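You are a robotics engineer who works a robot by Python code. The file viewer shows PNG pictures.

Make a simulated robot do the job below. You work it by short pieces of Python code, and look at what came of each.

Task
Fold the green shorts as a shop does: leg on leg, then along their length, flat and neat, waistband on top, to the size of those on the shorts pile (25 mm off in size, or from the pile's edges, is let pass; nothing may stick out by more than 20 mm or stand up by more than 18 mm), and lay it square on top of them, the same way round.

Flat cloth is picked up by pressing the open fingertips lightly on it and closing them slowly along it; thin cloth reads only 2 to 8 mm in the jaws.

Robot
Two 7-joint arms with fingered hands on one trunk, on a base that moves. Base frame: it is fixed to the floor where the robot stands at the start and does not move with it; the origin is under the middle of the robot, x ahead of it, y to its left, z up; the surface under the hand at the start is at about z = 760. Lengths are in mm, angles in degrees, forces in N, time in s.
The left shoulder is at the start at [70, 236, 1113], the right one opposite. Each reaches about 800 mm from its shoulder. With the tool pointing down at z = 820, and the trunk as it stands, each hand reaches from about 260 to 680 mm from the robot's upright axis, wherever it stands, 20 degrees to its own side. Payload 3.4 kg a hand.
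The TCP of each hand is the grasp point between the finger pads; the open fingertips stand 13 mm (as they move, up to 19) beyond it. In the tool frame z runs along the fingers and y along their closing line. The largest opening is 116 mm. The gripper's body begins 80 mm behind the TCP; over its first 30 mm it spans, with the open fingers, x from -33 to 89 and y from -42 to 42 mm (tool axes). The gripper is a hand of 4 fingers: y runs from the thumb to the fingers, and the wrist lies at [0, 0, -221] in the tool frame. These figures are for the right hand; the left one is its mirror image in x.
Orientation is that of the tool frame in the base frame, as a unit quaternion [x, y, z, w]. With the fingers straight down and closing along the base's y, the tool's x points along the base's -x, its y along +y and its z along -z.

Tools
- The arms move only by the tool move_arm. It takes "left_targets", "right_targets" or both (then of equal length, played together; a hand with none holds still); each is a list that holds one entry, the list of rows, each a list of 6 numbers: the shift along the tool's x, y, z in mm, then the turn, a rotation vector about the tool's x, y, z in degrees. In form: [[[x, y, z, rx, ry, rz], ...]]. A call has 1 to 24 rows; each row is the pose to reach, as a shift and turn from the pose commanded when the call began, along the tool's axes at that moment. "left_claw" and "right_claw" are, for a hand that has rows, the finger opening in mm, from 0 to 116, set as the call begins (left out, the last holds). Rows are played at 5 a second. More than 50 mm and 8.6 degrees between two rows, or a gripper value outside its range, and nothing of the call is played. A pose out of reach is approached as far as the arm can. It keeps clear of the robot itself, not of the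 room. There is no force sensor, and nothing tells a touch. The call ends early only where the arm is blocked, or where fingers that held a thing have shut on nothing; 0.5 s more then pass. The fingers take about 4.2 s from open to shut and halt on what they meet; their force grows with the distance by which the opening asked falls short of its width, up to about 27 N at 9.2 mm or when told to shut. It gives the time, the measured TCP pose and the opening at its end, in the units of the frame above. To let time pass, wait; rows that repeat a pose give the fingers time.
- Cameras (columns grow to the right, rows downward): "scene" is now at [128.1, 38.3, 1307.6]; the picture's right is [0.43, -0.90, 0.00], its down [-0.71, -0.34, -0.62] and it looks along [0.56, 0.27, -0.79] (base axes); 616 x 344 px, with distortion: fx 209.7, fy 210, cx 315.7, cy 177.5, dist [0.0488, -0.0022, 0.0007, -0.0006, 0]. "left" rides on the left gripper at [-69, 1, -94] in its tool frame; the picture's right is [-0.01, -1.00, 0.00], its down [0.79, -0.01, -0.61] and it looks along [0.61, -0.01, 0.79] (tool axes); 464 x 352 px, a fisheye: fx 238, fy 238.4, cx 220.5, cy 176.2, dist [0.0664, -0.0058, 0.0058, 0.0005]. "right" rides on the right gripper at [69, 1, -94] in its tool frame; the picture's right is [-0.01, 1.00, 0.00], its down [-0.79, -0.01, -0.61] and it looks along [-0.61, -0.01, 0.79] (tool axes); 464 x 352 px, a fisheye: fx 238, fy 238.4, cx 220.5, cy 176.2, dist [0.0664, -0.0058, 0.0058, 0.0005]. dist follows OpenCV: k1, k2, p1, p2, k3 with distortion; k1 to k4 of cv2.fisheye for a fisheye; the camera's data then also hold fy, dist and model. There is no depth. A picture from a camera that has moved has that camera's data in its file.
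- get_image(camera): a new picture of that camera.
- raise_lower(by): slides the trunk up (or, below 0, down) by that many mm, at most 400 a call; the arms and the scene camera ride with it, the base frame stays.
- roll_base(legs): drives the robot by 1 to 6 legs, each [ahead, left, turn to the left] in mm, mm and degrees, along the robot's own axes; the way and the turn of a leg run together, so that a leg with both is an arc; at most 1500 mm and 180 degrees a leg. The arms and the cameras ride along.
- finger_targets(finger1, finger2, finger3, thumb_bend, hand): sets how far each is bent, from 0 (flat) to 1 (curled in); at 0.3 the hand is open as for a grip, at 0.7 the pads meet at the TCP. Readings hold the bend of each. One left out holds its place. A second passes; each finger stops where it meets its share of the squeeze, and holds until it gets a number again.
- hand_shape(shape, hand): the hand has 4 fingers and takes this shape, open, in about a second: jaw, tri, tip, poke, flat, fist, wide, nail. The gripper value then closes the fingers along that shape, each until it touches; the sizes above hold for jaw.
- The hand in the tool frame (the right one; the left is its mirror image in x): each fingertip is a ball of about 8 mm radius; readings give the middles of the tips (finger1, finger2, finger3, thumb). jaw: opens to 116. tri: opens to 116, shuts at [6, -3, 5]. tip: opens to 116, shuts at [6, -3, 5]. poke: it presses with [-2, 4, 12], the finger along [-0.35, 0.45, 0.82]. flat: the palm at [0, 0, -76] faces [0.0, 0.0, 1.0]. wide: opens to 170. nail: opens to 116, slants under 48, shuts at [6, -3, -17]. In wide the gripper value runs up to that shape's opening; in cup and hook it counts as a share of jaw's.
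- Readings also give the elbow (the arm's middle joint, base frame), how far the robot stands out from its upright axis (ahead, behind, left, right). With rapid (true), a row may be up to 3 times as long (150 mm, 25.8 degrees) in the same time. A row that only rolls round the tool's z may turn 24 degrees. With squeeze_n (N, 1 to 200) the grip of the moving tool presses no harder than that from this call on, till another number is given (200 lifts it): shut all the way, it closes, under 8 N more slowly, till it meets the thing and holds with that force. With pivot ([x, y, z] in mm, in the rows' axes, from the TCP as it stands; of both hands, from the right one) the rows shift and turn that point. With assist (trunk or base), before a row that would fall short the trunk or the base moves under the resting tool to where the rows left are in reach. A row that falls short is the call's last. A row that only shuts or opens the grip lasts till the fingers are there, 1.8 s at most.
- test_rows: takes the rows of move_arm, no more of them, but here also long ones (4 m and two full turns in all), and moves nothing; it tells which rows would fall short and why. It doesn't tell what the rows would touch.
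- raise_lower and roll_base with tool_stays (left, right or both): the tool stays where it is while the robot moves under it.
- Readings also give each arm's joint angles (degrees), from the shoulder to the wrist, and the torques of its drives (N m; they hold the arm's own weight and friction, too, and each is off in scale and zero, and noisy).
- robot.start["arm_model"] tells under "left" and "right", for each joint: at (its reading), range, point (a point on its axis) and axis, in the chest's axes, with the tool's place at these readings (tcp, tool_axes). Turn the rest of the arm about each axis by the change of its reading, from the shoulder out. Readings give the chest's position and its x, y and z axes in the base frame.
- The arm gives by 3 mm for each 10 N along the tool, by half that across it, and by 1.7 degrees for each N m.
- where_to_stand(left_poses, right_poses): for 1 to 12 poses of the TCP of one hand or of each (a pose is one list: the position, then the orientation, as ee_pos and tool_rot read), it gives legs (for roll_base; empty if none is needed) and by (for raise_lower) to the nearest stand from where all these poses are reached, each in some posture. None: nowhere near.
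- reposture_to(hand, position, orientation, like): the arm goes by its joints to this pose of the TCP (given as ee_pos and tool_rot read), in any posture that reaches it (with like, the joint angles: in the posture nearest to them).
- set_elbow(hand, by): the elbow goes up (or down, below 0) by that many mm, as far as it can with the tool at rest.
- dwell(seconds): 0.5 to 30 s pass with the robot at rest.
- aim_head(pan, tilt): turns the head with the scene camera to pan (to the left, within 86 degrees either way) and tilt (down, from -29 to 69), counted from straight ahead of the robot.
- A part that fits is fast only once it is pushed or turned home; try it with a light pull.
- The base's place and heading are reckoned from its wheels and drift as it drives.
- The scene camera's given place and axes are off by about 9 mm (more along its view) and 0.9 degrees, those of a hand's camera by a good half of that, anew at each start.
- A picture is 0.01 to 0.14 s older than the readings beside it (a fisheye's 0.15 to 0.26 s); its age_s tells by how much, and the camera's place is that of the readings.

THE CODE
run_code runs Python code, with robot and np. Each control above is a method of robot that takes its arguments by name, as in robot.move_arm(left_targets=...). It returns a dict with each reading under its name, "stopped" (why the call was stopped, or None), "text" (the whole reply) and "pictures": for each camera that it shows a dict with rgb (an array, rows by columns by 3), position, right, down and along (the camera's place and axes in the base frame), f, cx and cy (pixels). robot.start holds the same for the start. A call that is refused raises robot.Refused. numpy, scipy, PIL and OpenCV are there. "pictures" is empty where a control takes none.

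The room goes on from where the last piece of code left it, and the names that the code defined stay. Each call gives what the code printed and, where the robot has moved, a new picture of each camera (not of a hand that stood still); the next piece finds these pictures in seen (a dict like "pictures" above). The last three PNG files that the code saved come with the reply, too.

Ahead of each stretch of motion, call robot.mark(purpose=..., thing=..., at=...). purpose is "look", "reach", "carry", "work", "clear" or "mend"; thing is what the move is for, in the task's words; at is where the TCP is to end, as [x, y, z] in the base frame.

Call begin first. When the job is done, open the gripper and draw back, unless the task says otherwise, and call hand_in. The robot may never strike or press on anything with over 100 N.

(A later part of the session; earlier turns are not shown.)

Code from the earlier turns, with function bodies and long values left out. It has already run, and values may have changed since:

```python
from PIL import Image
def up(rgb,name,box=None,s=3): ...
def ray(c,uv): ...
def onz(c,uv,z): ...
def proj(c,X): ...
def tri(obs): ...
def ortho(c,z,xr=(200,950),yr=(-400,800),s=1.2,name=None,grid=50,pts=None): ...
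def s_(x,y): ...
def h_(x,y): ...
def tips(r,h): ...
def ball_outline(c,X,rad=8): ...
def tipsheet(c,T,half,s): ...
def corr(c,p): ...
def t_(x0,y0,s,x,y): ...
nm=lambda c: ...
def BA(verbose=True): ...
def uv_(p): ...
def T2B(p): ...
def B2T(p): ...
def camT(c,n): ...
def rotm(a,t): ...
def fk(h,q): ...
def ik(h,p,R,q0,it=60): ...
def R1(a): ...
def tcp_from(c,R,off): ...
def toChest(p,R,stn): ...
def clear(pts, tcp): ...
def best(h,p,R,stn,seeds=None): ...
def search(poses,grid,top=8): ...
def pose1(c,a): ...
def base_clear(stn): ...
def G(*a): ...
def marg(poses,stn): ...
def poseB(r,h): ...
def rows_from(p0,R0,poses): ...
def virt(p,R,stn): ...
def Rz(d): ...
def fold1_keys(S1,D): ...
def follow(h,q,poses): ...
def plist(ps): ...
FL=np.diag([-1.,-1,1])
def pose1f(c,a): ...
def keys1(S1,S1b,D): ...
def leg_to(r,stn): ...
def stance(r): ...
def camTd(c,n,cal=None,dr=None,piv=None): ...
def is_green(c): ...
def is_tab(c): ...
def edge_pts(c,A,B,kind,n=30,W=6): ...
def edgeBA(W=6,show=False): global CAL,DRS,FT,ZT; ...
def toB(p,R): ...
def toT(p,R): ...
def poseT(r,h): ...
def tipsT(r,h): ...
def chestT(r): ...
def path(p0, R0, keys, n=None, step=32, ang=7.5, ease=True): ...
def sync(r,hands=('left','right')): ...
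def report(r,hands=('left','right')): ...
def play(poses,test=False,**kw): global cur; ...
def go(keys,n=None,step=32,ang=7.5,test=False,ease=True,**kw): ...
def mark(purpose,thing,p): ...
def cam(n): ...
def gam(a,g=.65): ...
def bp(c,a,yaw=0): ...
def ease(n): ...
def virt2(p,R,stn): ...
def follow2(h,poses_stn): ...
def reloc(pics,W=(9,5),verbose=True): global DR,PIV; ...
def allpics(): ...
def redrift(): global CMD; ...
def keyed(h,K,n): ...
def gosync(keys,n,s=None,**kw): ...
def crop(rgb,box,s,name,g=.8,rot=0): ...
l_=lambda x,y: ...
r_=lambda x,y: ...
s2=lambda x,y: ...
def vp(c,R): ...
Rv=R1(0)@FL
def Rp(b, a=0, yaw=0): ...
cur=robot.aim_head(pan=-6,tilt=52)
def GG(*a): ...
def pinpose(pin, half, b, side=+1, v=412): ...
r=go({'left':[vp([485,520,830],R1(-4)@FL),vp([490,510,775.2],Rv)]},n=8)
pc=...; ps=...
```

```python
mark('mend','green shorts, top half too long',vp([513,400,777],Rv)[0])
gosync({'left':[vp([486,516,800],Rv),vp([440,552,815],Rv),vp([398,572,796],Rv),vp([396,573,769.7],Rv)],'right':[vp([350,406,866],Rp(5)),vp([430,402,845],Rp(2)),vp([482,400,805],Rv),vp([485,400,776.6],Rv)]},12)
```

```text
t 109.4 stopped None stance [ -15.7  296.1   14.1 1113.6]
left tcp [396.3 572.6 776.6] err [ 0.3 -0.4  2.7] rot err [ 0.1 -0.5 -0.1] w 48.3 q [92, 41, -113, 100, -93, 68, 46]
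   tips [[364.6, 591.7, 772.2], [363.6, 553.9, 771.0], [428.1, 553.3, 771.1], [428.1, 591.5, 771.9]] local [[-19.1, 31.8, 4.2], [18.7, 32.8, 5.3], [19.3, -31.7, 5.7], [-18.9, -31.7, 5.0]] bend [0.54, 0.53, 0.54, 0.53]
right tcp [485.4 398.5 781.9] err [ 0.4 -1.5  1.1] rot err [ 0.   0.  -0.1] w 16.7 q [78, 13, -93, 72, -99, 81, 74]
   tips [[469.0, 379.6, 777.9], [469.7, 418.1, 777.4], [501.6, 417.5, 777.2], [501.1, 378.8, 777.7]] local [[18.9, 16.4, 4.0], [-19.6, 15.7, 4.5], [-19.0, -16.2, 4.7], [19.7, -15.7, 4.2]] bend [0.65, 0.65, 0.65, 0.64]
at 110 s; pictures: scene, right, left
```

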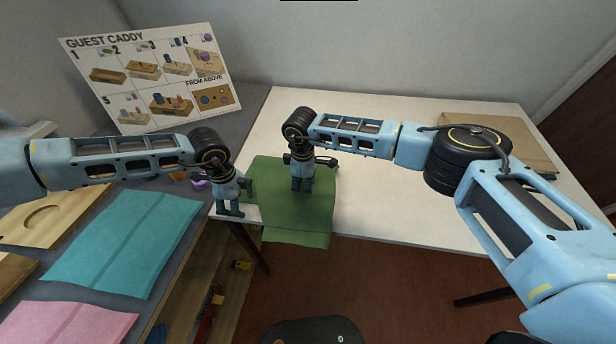

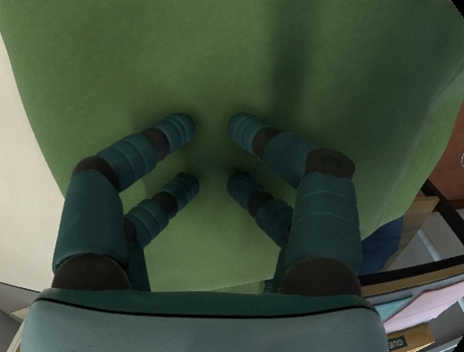

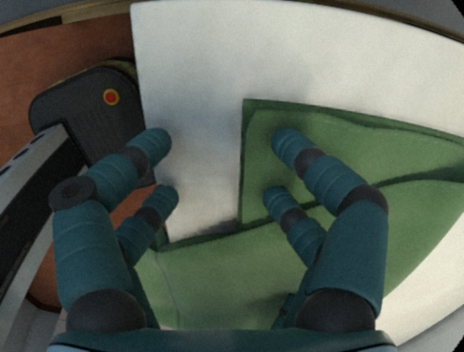

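```python
before=ortho(cam('scene'),772,(270,680),(250,660),1.8)
play({'right':[vp([485+28*t,400,776.0],Rv) for t in ease(9)]})
pc=dict(allpics())
Image.fromarray(np.hstack([gam(before,.8),gam(ortho(camTd(pc['scene'],'scene'),772,(270,680),(250,660),1.8),.8)])).save('c.png')
crop(pc['left']['rgb'],(100,60,464,340),4,'b.png',.6,180)
```

```text
t 112.2 stopped None stance [ -15.6  296.1   14.1 1113.4]
right tcp [511.3 399.7 781.8] err [-1.7 -0.3  1.6] rot err [0.1 0.1 0.2] w 17.5 q [78, 10, -93, 63, -98, 81, 68]
   tips [[494.9, 380.4, 776.7], [496.4, 418.4, 776.7], [527.3, 419.3, 776.0], [528.0, 380.5, 777.4]] local [[19.3, 16.4, 5.1], [-18.7, 14.8, 5.1], [-19.5, -16.1, 5.8], [19.3, -16.6, 4.3]] bend [0.64, 0.65, 0.65, 0.63]
at 112 s; pictures: scene, right, c.png, b.png
```

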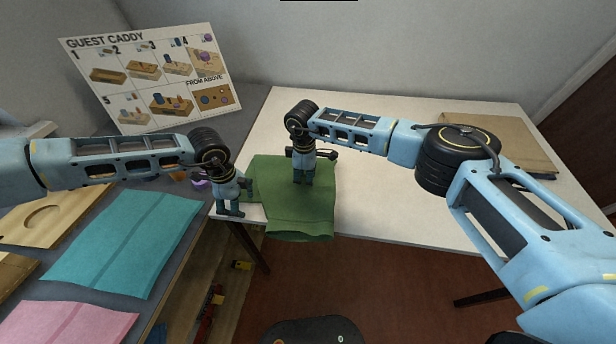

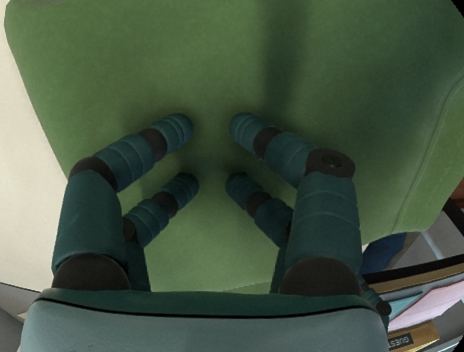

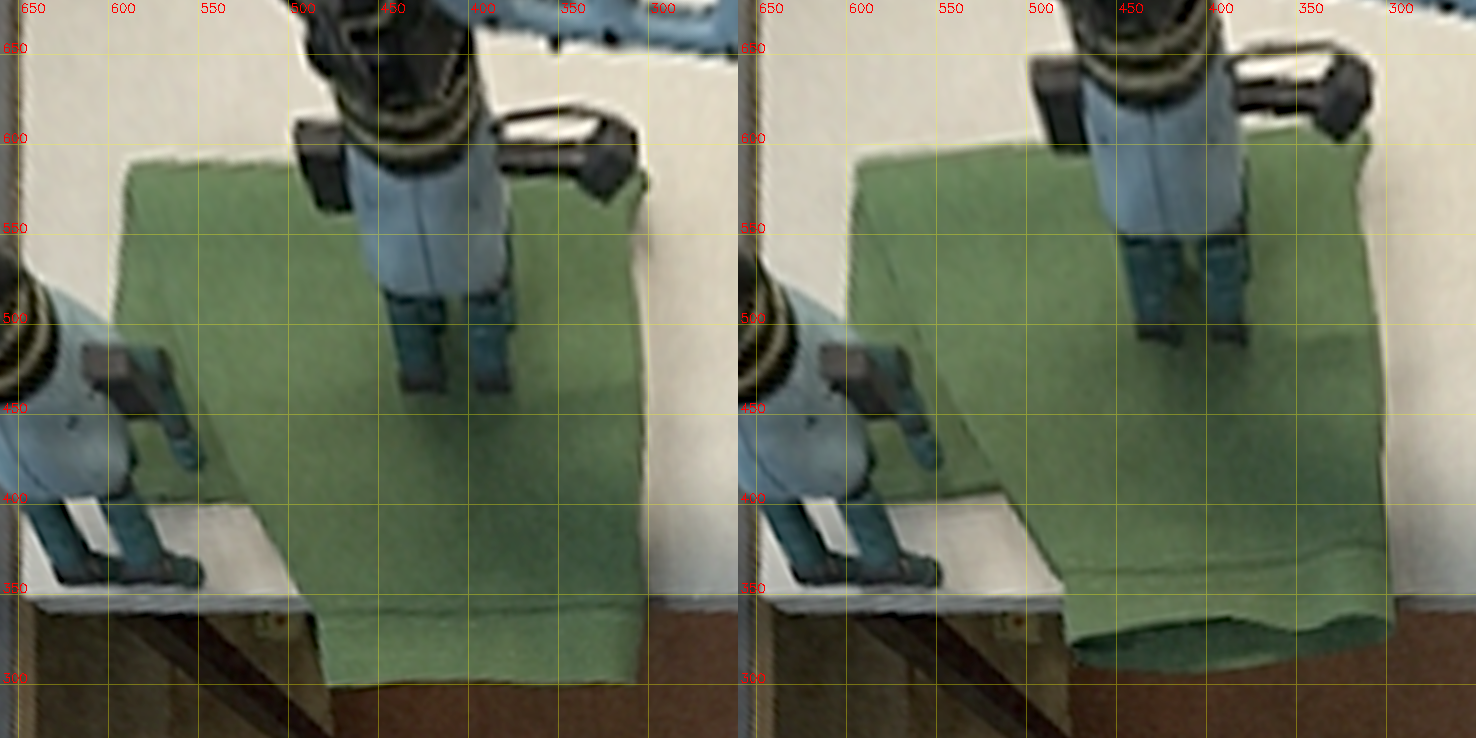

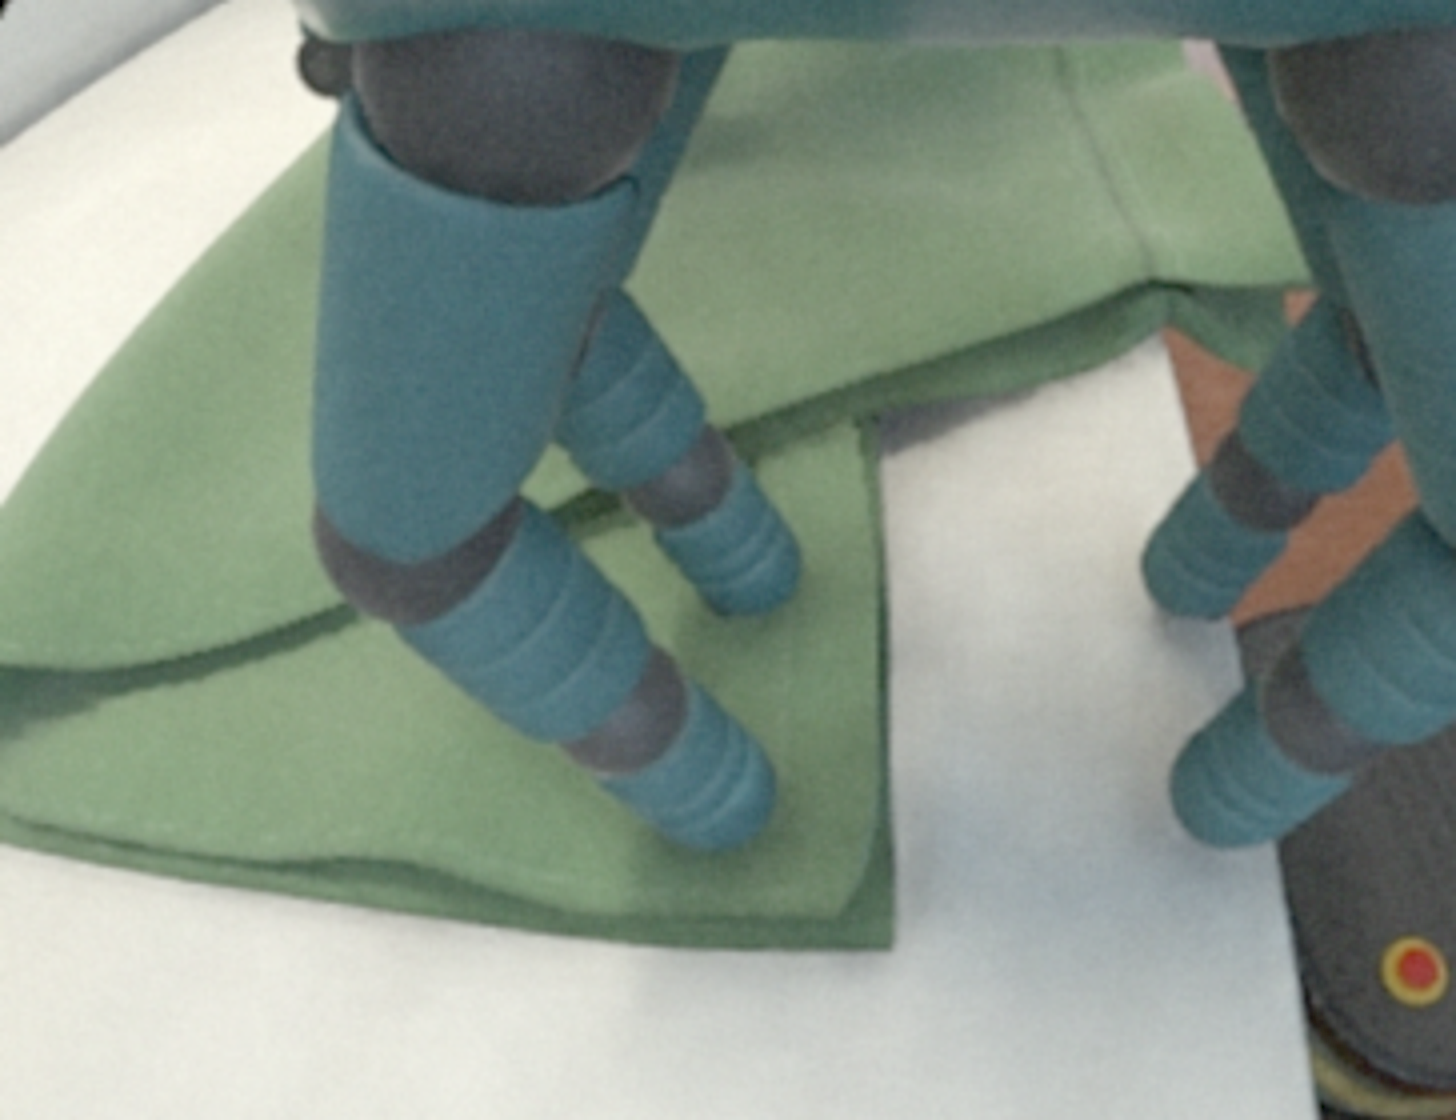

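```python
mark('reach','green shorts, folded edge',vp([585,360,774],Rv)[0])
gosync({'left':[vp([398,573,805],Rv),vp([440,560,885],Rp(-3))],'right':[vp([513,400,810],Rv),vp([505,365,890],Rp(-3))]},8,left_claw=44,right_claw=44)
pc=dict(allpics())
Image.fromarray(np.hstack([gam(ortho(camTd(pc[n],n),770,(270,680),(250,660),1.5),.8) for n in pc])).save('c.png')
crop(pc['scene']['rgb'],(220,140,360,260),9,'a.png')
crop(pc['left']['rgb'],(60,30,404,300),4,'b.png',.6,180)
```

```text
time_s: 113.5
left_ee_pos: [279.6, 638.7, 832.9]
left_tool_rot: [0.777, -0.63, -0.004, 0.005]
left_width: 42.6
left_shape: jaw
left_bend: [0.55, 0.55, 0.55, 0.55]
left_fingertips: [[-19.0, 29.2, 4.7], [19.2, 31.2, 5.3], [19.6, -29.2, 4.8], [-19.1, -30.3, 5.0]]
left_joint angles: [97.3, 41.3, -109.0, 100.4, -86.7, 75.6, 43.9]
left_joint torques: [13.53, -0.9, 6.26, 0.55, -0.02, -0.13, -0.1]
left_elbow: [16.0, 770.0, 1133.0]
right_ee_pos: [422.2, 489.0, 837.0]
right_tool_rot: [0.776, -0.631, -0.004, 0.007]
right_width: 35.3
right_shape: jaw
right_bend: [0.62, 0.61, 0.6, 0.57]
right_fingertips: [[18.9, 21.1, 4.0], [-18.8, 22.6, 3.5], [-18.1, -23.3, 4.3], [19.0, -26.9, 4.2]]
right_joint angles: [83.4, 12.3, -89.9, 67.4, -94.9, 86.7, 69.1]
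right_joint torques: [14.17, -0.4, 5.6, 0.65, 0.14, 0.2, 0.02]
right_elbow: [347.0, 194.0, 1082.0]
left joints allow a turn about the tool's z of: [210.0, -130.0]
right joints allow a turn about the tool's z of: [100.0, -240.0]
trunk travel left (down, up): [-620.0, 320.0]
robot x, y, heading: [-74.7, 286.9, 25.7]
stands out: [600.0, 260.0, 470.0, 330.0]
chest position: [-73.4, 287.7, 1113.3]
chest axes: [[0.9012, 0.4335, -0.0033], [-0.4335, 0.9012, -0.0005], [0.0028, 0.0019, 1.0]]
head pan, tilt: [-5.9, 51.9]
stopped in row 4 (left hand): the held thing left the tool; the commanded pose is now the measured one
t 113.5 stopped stopped in row 4 (left hand): the held thing left the tool; the commanded pose is now the measured one stance [ -15.6  296.1   14.1 1113.3]
left tcp [403.5 571.  832.9] err [-36.7  11.  -56.3] rot err [-0.  -2.3  0.1] w 42.6 q [97, 41, -109, 100, -87, 76, 44]
   tips [[374.3, 589.9, 828.6], [372.3, 551.7, 828.0], [432.7, 551.4, 827.7], [433.8, 590.1, 827.5]] local [[-19.0, 29.2, 4.7], [19.2, 31.2, 5.3], [19.6, -29.2, 4.8], [-19.1, -30.3, 5.0]] bend [0.55, 0.55, 0.55, 0.55]
right tcp [512.4 395.2 837. ] err [  7.2  30.2 -57.2] rot err [-0.2 -2.1 -0.1] w 35.3 q [83, 12, -90, 67, -95, 87, 69]
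   tips [[491.2, 376.3, 833.4], [489.8, 414.0, 833.8], [535.6, 413.2, 832.3], [539.2, 376.1, 832.4]] local [[18.9, 21.1, 4.0], [-18.8, 22.6, 3.5], [-18.1, -23.3, 4.3], [19.0, -26.9, 4.2]] bend [0.62, 0.61, 0.6, 0.57]
at 114 s; pictures: scene, right, left, c.png, a.png, b.png
```

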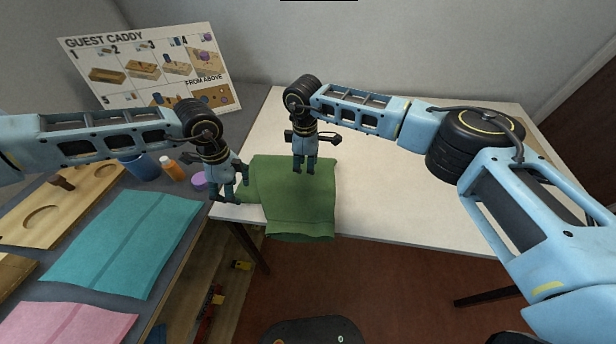

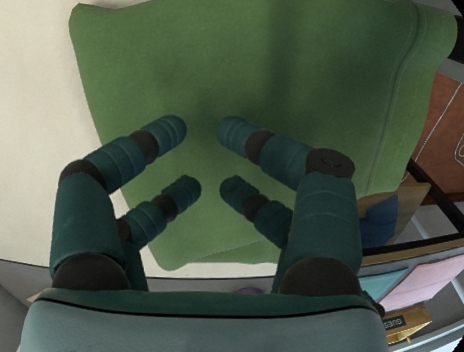

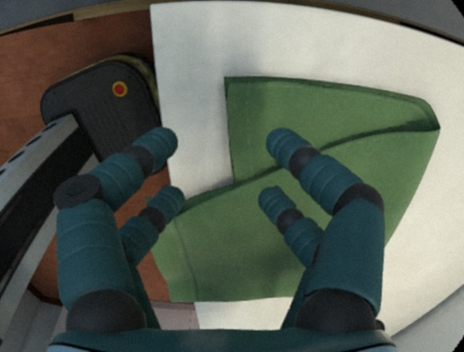

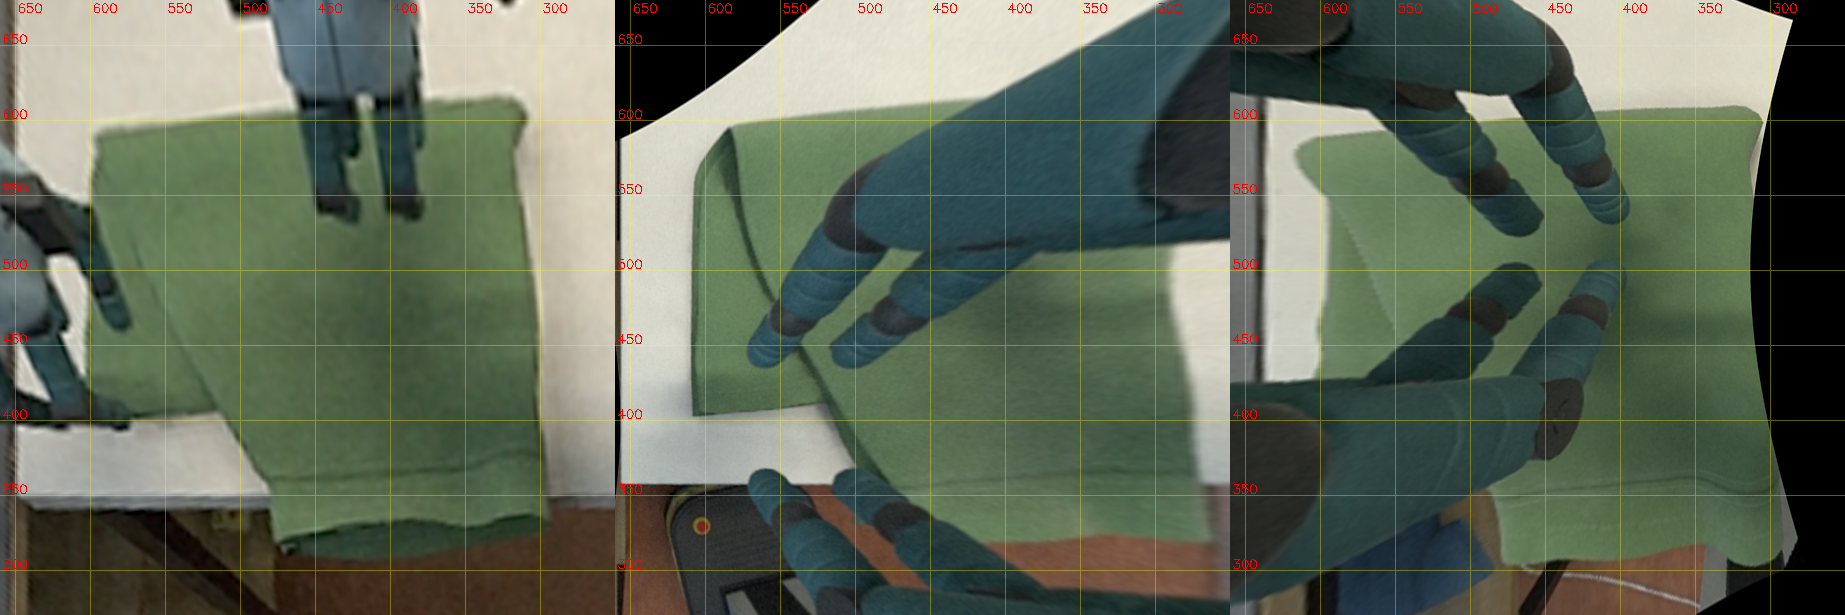

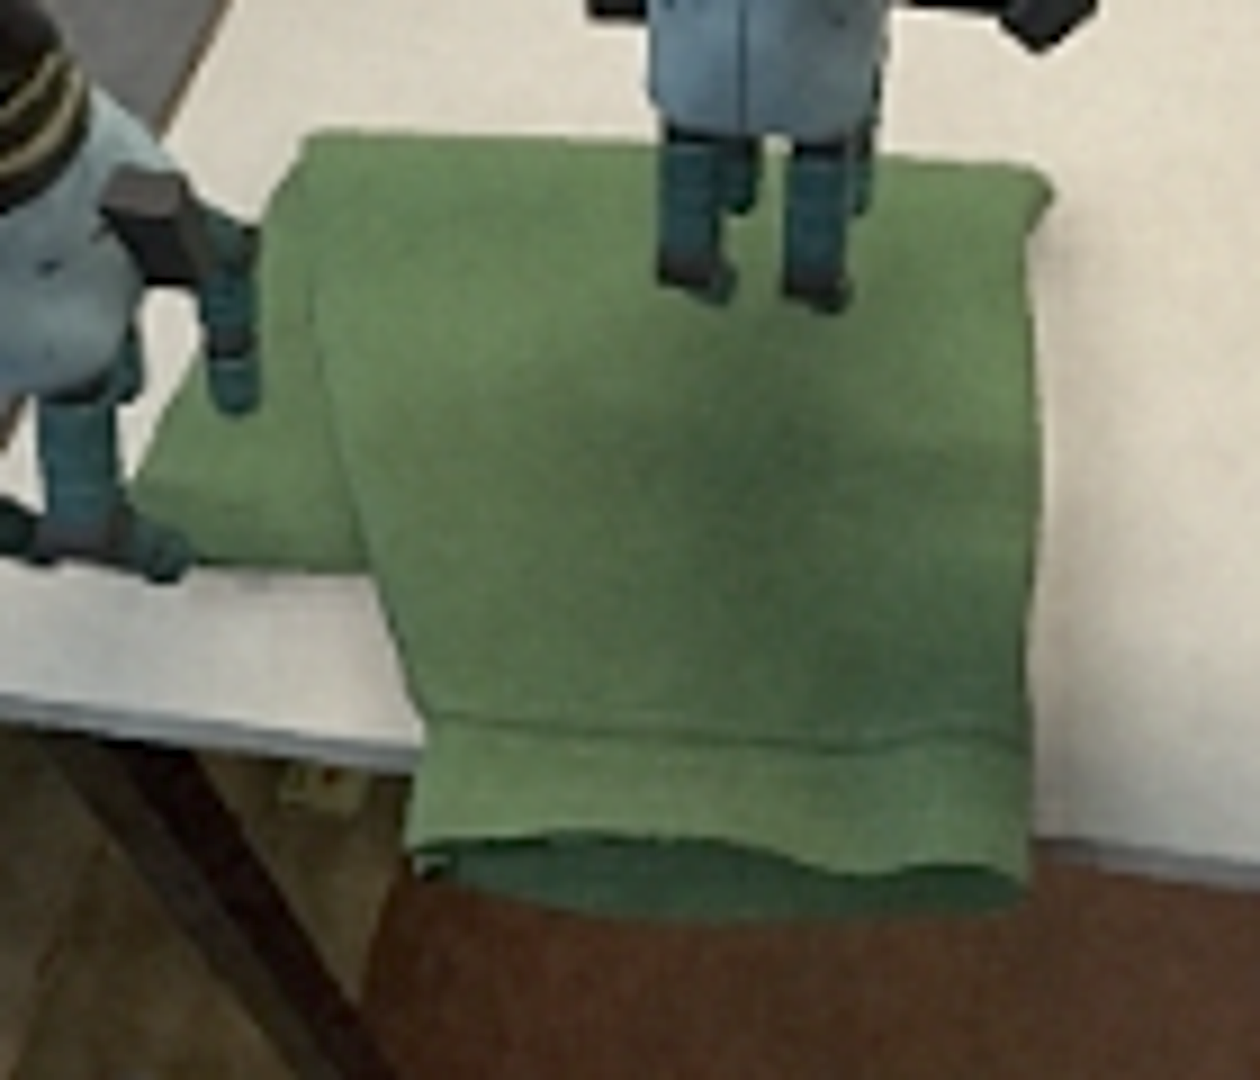

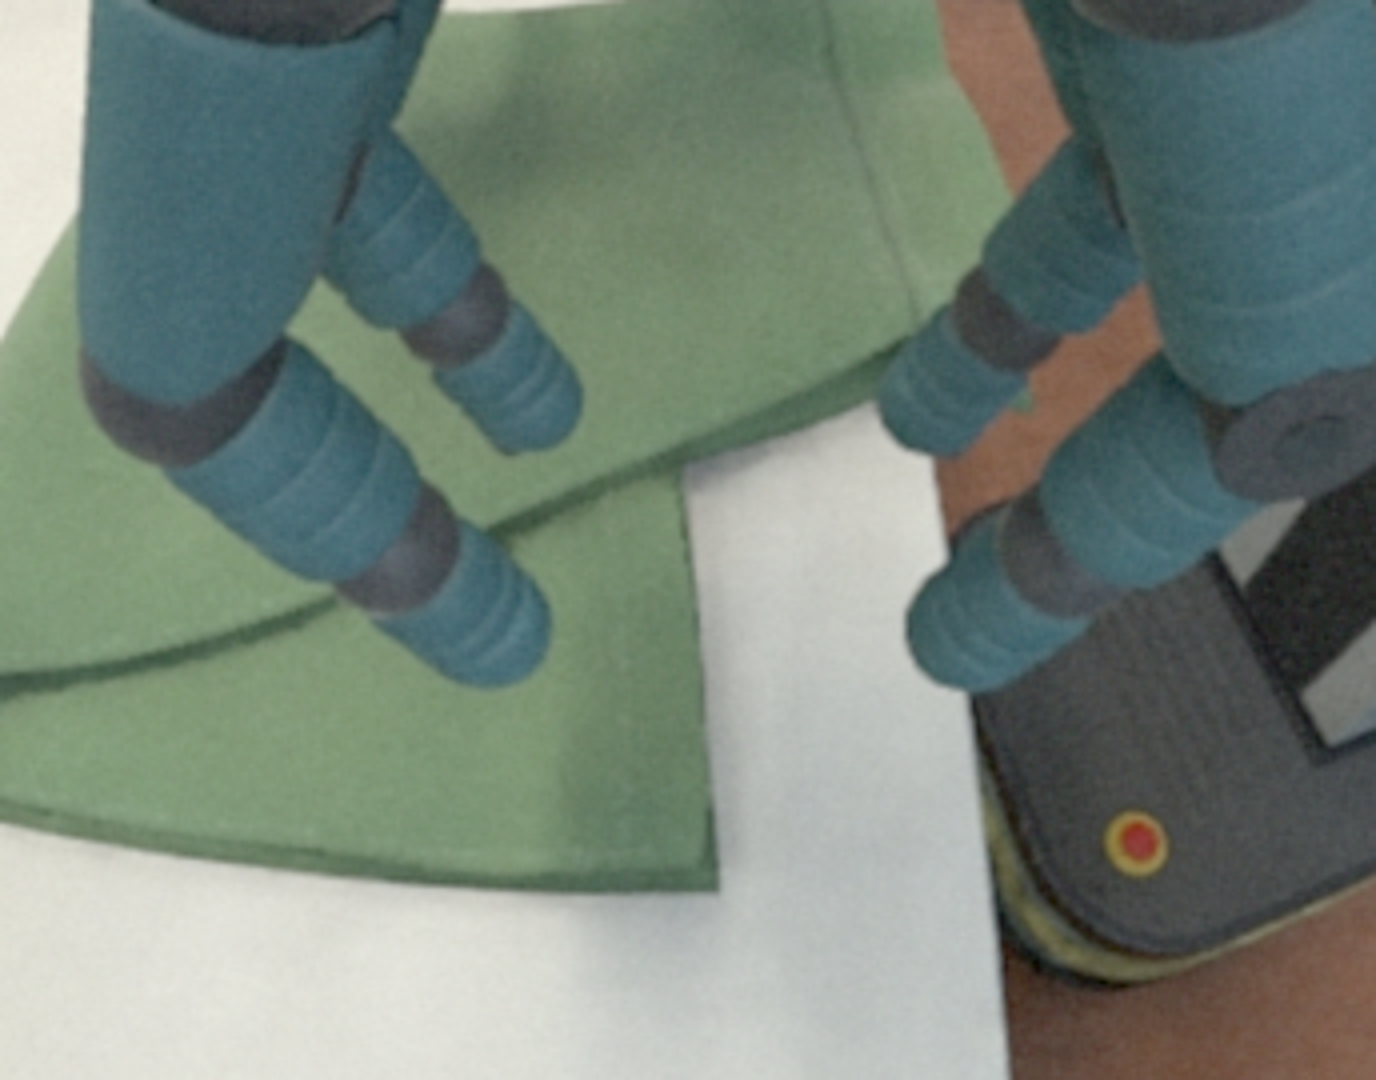

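```python
sync(cur)
s0=stance(cur)
cur=robot.roll_base(legs=[leg_to(cur,(s0[0]+140,s0[1]+5,s0[2]))]);sync(cur)
YAW=3.5
def nose(v): return 606-0.06*(v-400)
def grip_pose(v,dn,zn,half,b):
    # near tips dn inside the fold edge at height zn
    R=Rp(b,0,YAW);d=Rz(YAW)@np.array([np.cos(np.radians(b)),0,np.sin(np.radians(b))])
    return vp(np.array([nose(v),v,zn])-dn*(Rz(YAW)@[1,0,0])+half*d,R)
VR,VL=372,545
go({'right':[grip_pose(VR,46,822,30,-9.5)],'left':[grip_pose(VL,46,822,30,-9.5)]},n=7,left_claw=45,right_claw=45)
pc=redrift();report(cur)
Image.fromarray(np.hstack([gam(ortho(camTd(pc[n],n),770,(470,680),(270,640),1.7,grid=20),.8) for n in pc])).save('c.png')
crop(pc['right']['rgb'],(60,0,400,260),4,'a.png',.55,180)
crop(pc['left']['rgb'],(60,0,400,260),4,'b.png',.6,180)
```

```text
t 117.7 stopped None stance [ 117.3  300.6   14.  1113.4]
right tcp [591.5 370.4 821.3] err [-0.5 -0.6  0.1] rot err [-0.3  0.1  0.1] w 43.7 q [80, 20, -89, 81, -90, 89, 71]
   tips [[562.5, 349.8, 820.8], [559.5, 387.7, 822.3], [619.0, 392.0, 811.8], [621.1, 353.1, 811.3]] local [[18.8, 29.7, 5.6], [-19.2, 30.6, 4.1], [-19.8, -30.0, 4.5], [19.1, -29.7, 5.2]] bend [0.55, 0.55, 0.55, 0.55]
left tcp [581.1 543.3 821.7] err [-0.6 -0.7  0.5] rot err [-0.2 -0.2  0.1] w 44.5 q [92, 25, -107, 78, -78, 82, 40]
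   tips [[549.7, 560.4, 822.2], [550.7, 522.2, 821.6], [610.3, 525.5, 812.3], [608.9, 564.2, 811.8]] local [[-19.0, 29.9, 4.4], [19.2, 31.2, 5.3], [19.6, -29.2, 4.8], [-19.1, -30.3, 5.0]] bend [0.55, 0.55, 0.55, 0.55]
drift [ 1.29  3.14 -0.25] [('scene', 'tab_nr', 'tab_nl', 22), ('scene', 'tab_nl', 'tab_fl', 26), ('scene', 'tab_fl', 'tab_fr', 3), ('scene', 'tab_fr', 'tab_nr', 7), ('left', 'tab_nr', 'tab_nl', 4), ('left', 'tab_fl', 'tab_fr', 8), ('right', 'tab_nr', 'tab_nl', 3), ('right', 'tab_nl', 'tab_fl', 9)] med 0.21
t 117.7 stopped None stance [ 117.3  300.6   14.  1113.4]
left tcp [582.1 543.9 821.7] err [-0.6 -0.7  0.5] rot err [-0.2 -0.2  0.1] w 44.5 q [92, 25, -107, 78, -78, 82, 40]
   tips [[550.7, 561.0, 822.2], [551.7, 522.8, 821.6], [611.3, 526.1, 812.3], [609.9, 564.8, 811.8]] local [[-19.0, 29.9, 4.4], [19.2, 31.2, 5.3], [19.6, -29.2, 4.8], [-19.1, -30.3, 5.0]] bend [0.55, 0.55, 0.55, 0.55]
right tcp [592.5 371.  821.3] err [-0.5 -0.6  0.1] rot err [-0.3  0.1  0.1] w 43.7 q [80, 20, -89, 81, -90, 89, 71]
   tips [[563.6, 350.3, 820.8], [560.5, 388.2, 822.3], [620.1, 392.5, 811.8], [622.1, 353.7, 811.3]] local [[18.8, 29.7, 5.6], [-19.2, 30.6, 4.1], [-19.8, -30.0, 4.5], [19.1, -29.7, 5.2]] bend [0.55, 0.55, 0.55, 0.55]
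at 118 s; pictures: scene, right, left, c.png, a.png, b.png
```

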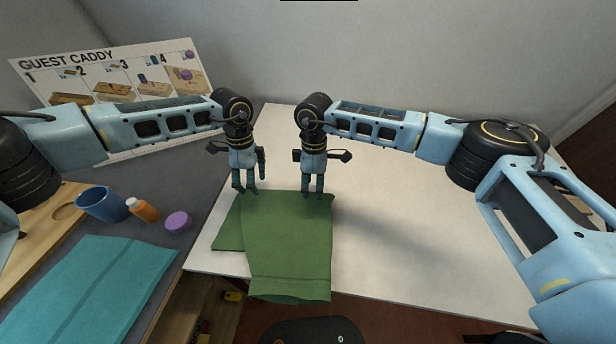

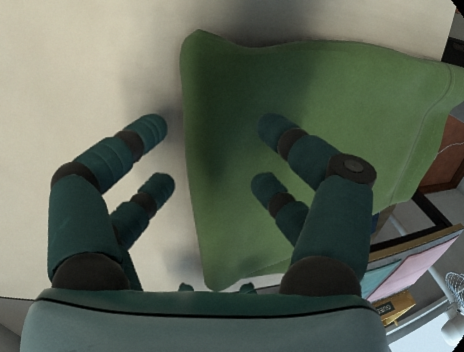

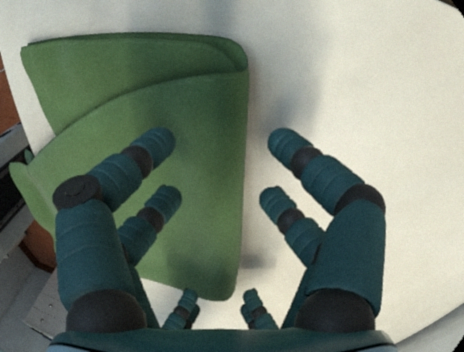

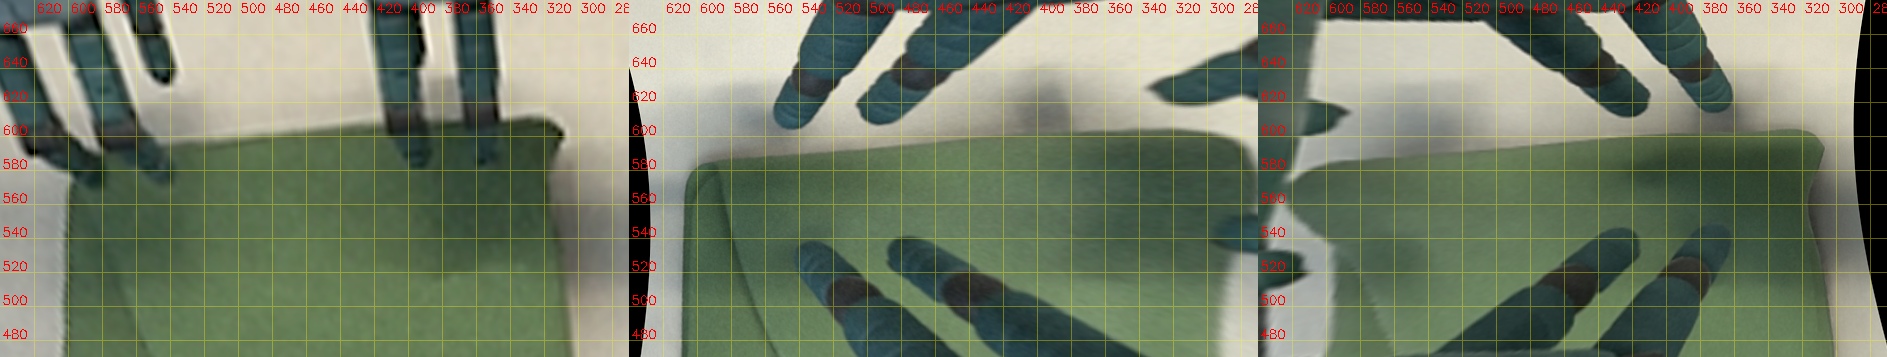

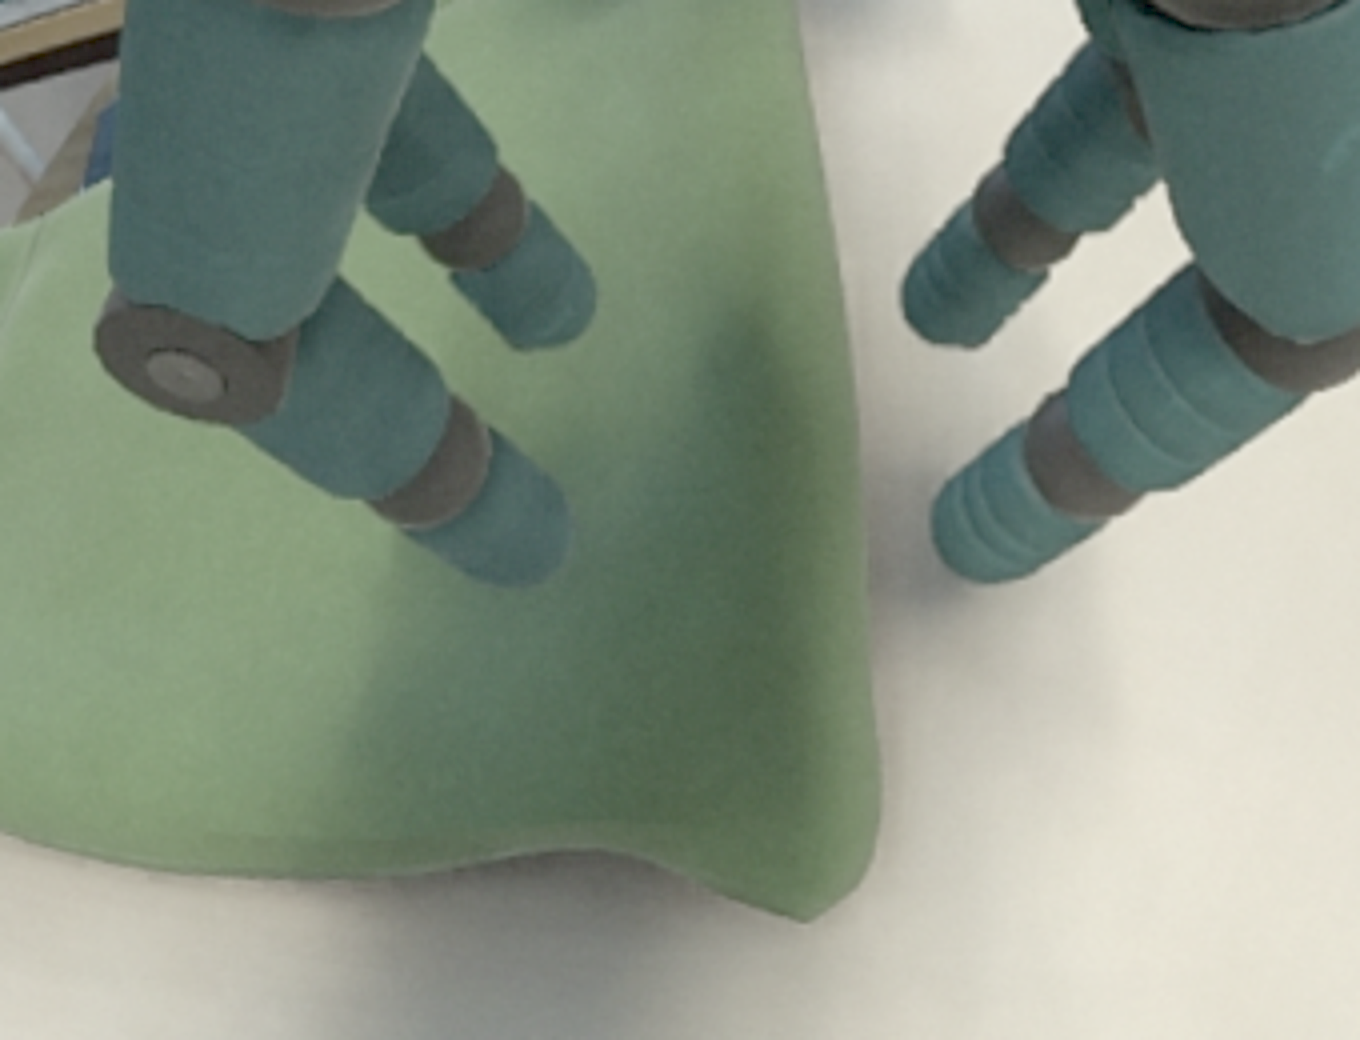

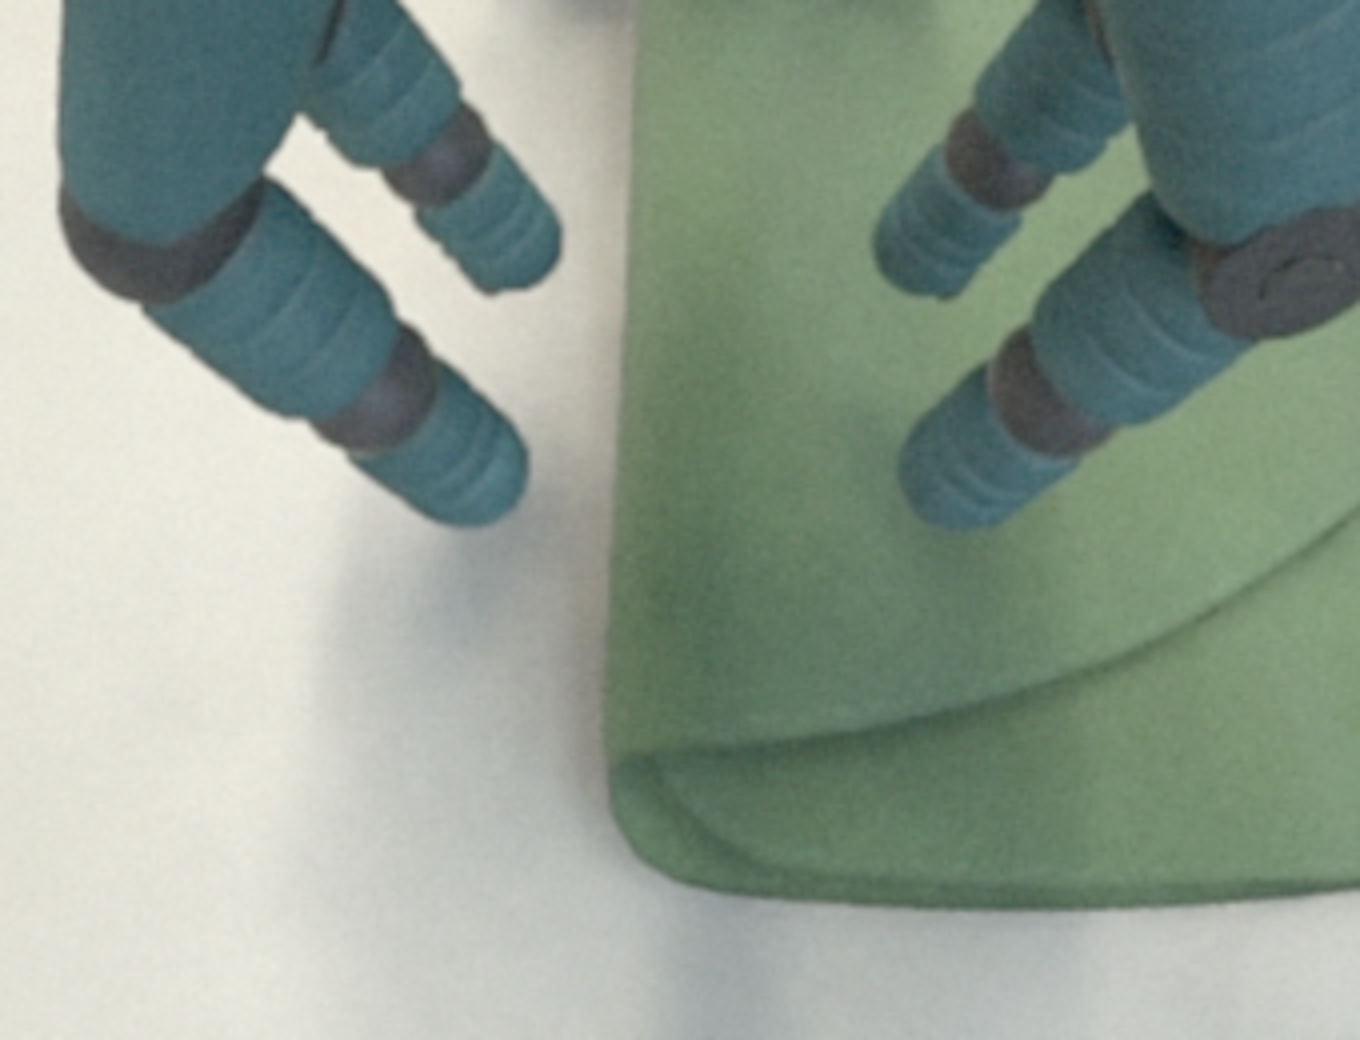

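```python
def nose(v): return 601-0.075*(v-400)
YAW=4.2
ortho(camTd(pc['scene'],'scene'),775,(270,680),(250,660),2.4,'a.png',grid=20)
go({'right':[grip_pose(VR,47,776.0,30,-9)],'left':[grip_pose(VL,47,775.2,30,-9.2)]},n=5)
pc=dict(allpics())
crop(pc['right']['rgb'],(60,0,400,260),3,'b.png',.55,180)
crop(pc['left']['rgb'],(60,0,400,260),3,'c.png',.6,180)
```

```text
t 119.2 stopped None stance [ 117.3  300.7   14.  1113.7]
right tcp [585.6 370.6 778.5] err [-0.8 -0.2  3. ] rot err [-0.1 -0.2 -0.1] w 44.1 q [76, 20, -92, 80, -94, 84, 70]
   tips [[556.8, 349.7, 777.6], [553.5, 387.6, 779.1], [613.1, 392.4, 769.4], [615.5, 353.6, 768.8]] local [[18.8, 29.7, 5.6], [-19.2, 30.6, 4.1], [-19.8, -30.0, 4.5], [19.1, -29.7, 5.2]] bend [0.55, 0.55, 0.55, 0.55]
left tcp [574.1 543.3 778.2] err [ 0.6 -0.4  3.7] rot err [ 0.  -0.4 -0.2] w 44.5 q [88, 25, -109, 78, -81, 77, 41]
   tips [[542.6, 560.2, 778.4], [543.9, 522.0, 777.7], [603.5, 525.7, 769.0], [602.3, 563.4, 768.2]] local [[-19.0, 29.9, 4.4], [19.2, 31.2, 5.3], [19.6, -29.2, 4.8], [-18.0, -30.7, 5.4]] bend [0.55, 0.55, 0.55, 0.55]
at 119 s; pictures: scene, right, left, a.png, b.png, c.png
```

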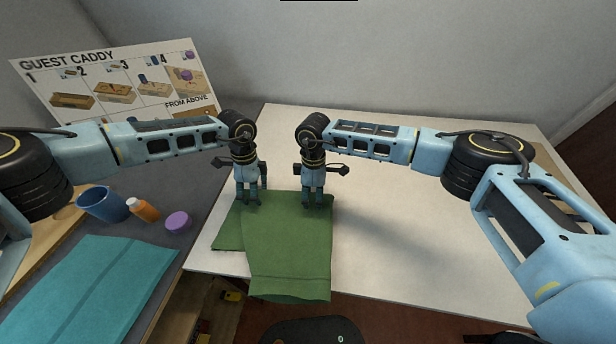

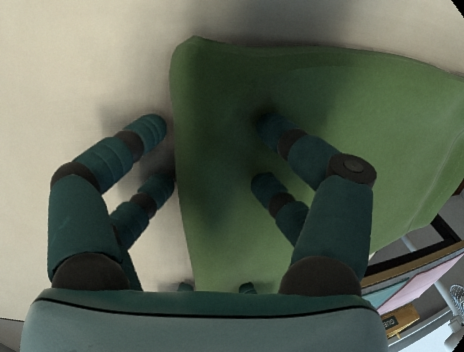

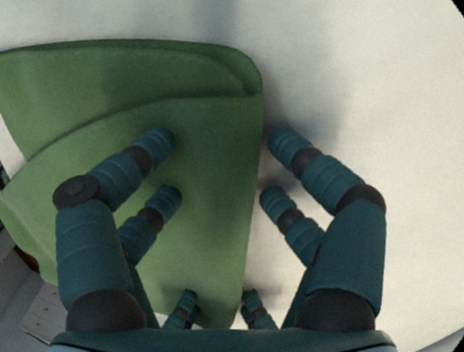

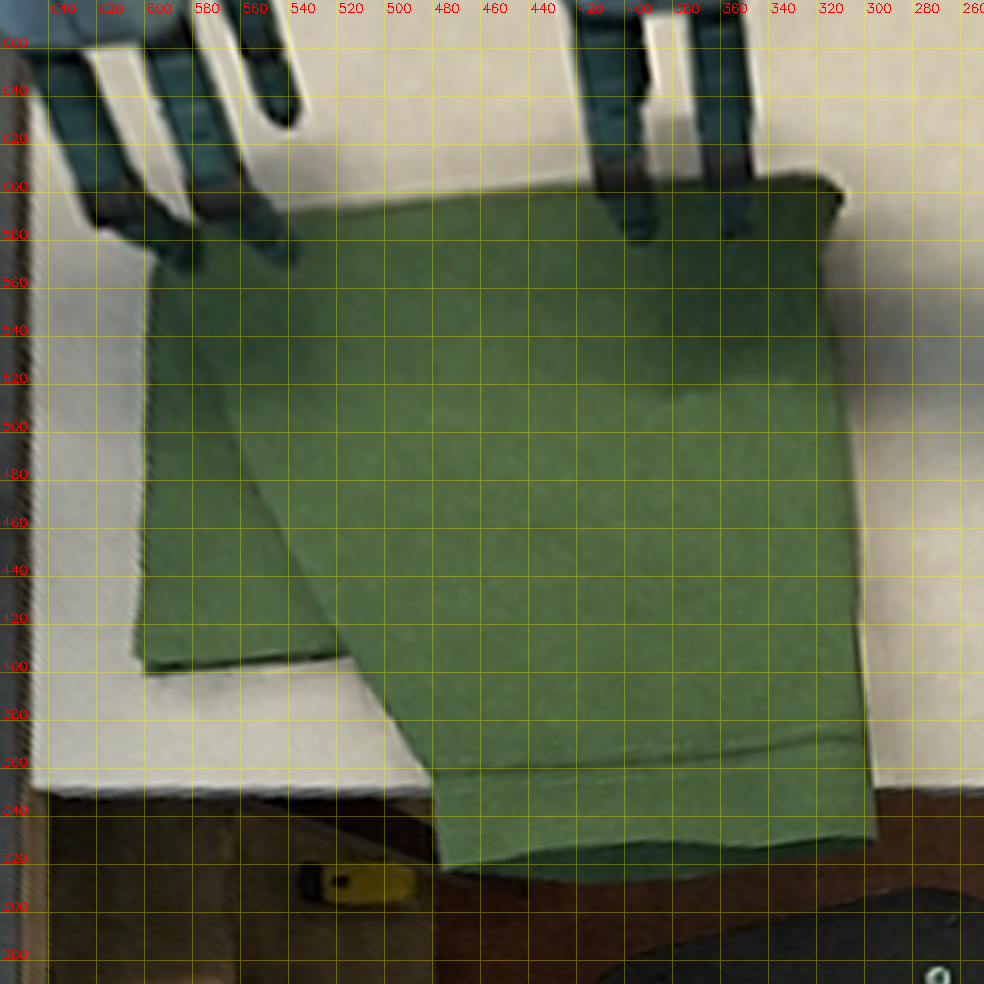

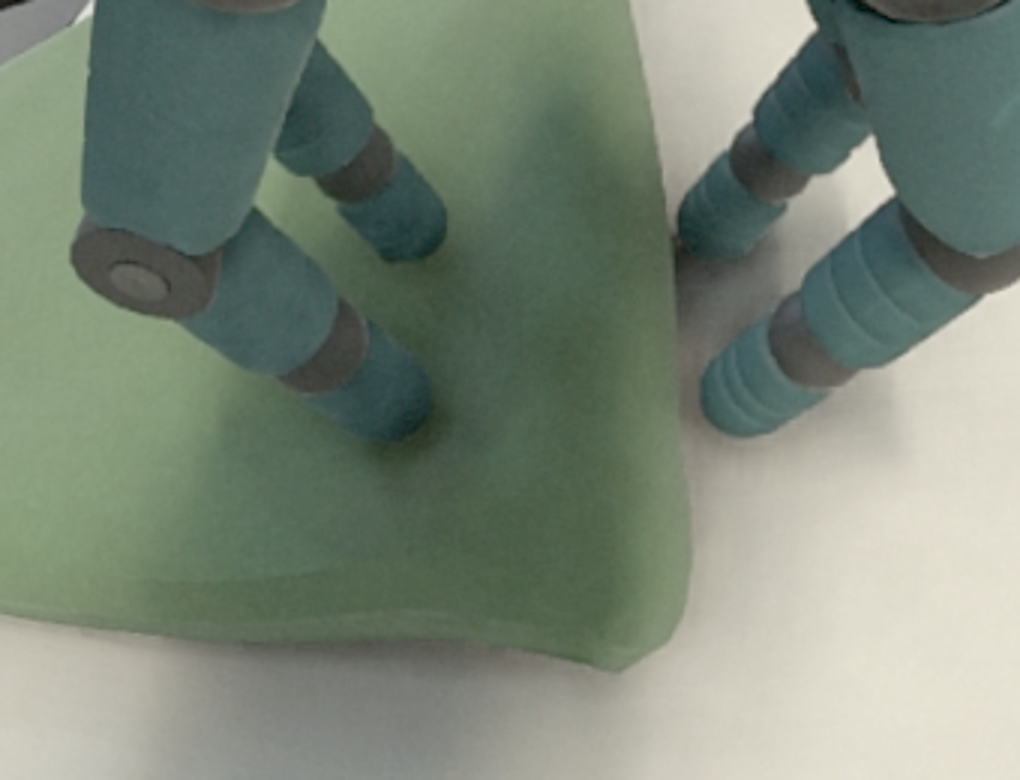

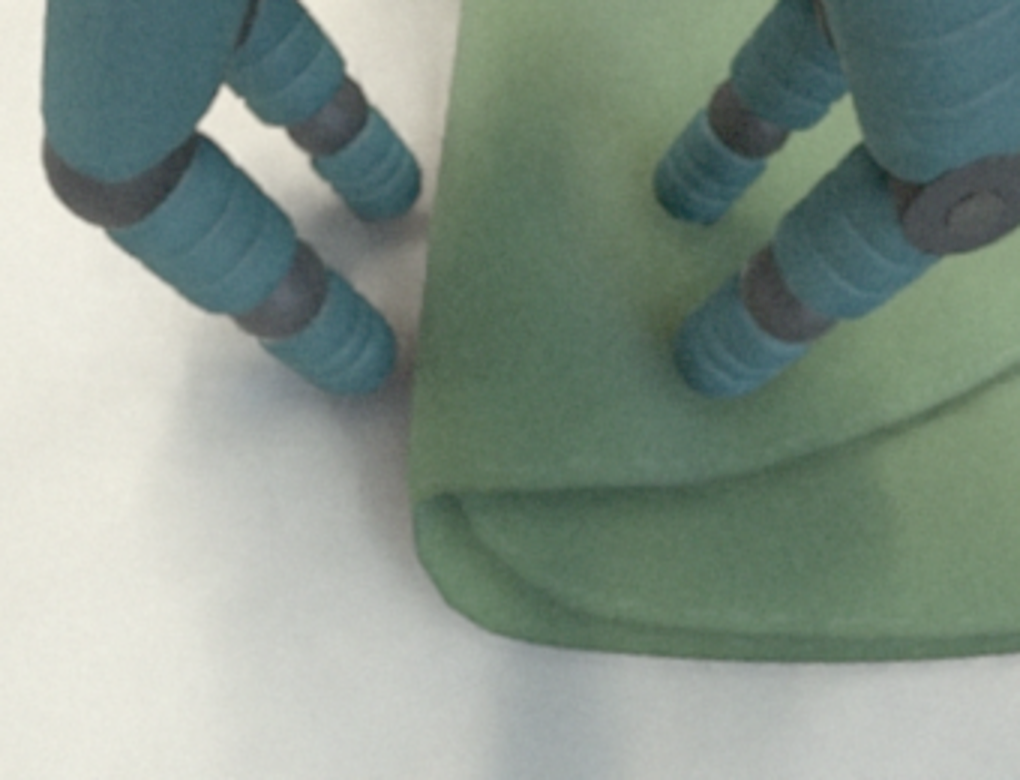

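```python
def closing(v,zn,dz,n=10):
    ps=[]
    for i in range(n):
        h=max(14,30-2.76*(i+.7));b=-min(17,np.degrees(np.arcsin(dz/(2*h))))
        ps.append(grip_pose(v,47-3*(30-h)/16,zn+.5*(30-h)/16,h,b))
    return ps
play({'right':closing(VR,776.4,9.0),'left':closing(VL,776.0,8.7)},left_claw=0,right_claw=0)
pc=dict(allpics())
crop(pc['right']['rgb'],(60,0,400,260),3,'b.png',.55,180)
crop(pc['left']['rgb'],(60,0,400,260),3,'c.png',.6,180)
crop(pc['scene']['rgb'],(200,160,360,310),7,'a.png')
```

```text
t 121.8 stopped None stance [ 117.3  300.6   14.1 1113.4]
right tcp [573.3 370.2 779.2] err [-0.5  0.4  2.4] rot err [ 0.2 -0.1 -0.1] w 16.7 q [75, 18, -90, 74, -87, 88, 66]
   tips [[553.0, 350.0, 780.9], [546.7, 387.6, 782.8], [576.6, 390.0, 772.6], [588.0, 352.9, 769.4]] local [[18.7, 21.2, 4.6], [-19.2, 25.2, 4.0], [-19.5, -6.4, 5.0], [18.4, -15.7, 5.4]] bend [0.61, 0.58, 0.7, 0.65]
left tcp [561.  541.5 780.1] err [ 0.2 -1.4  3.7] rot err [-0.4 -0.5 -0. ] w 11.8 q [87, 22, -108, 72, -76, 84, 37]
   tips [[545.0, 559.8, 778.9], [552.5, 521.8, 776.6], [584.2, 523.5, 769.5], [572.9, 561.2, 770.5]] local [[-19.4, 13.7, 5.2], [19.0, 8.5, 6.3], [19.5, -24.0, 4.1], [-18.9, -15.4, 5.3]] bend [0.65, 0.69, 0.59, 0.66]
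at 122 s; pictures: scene, right, left, b.png, c.png, a.png
```

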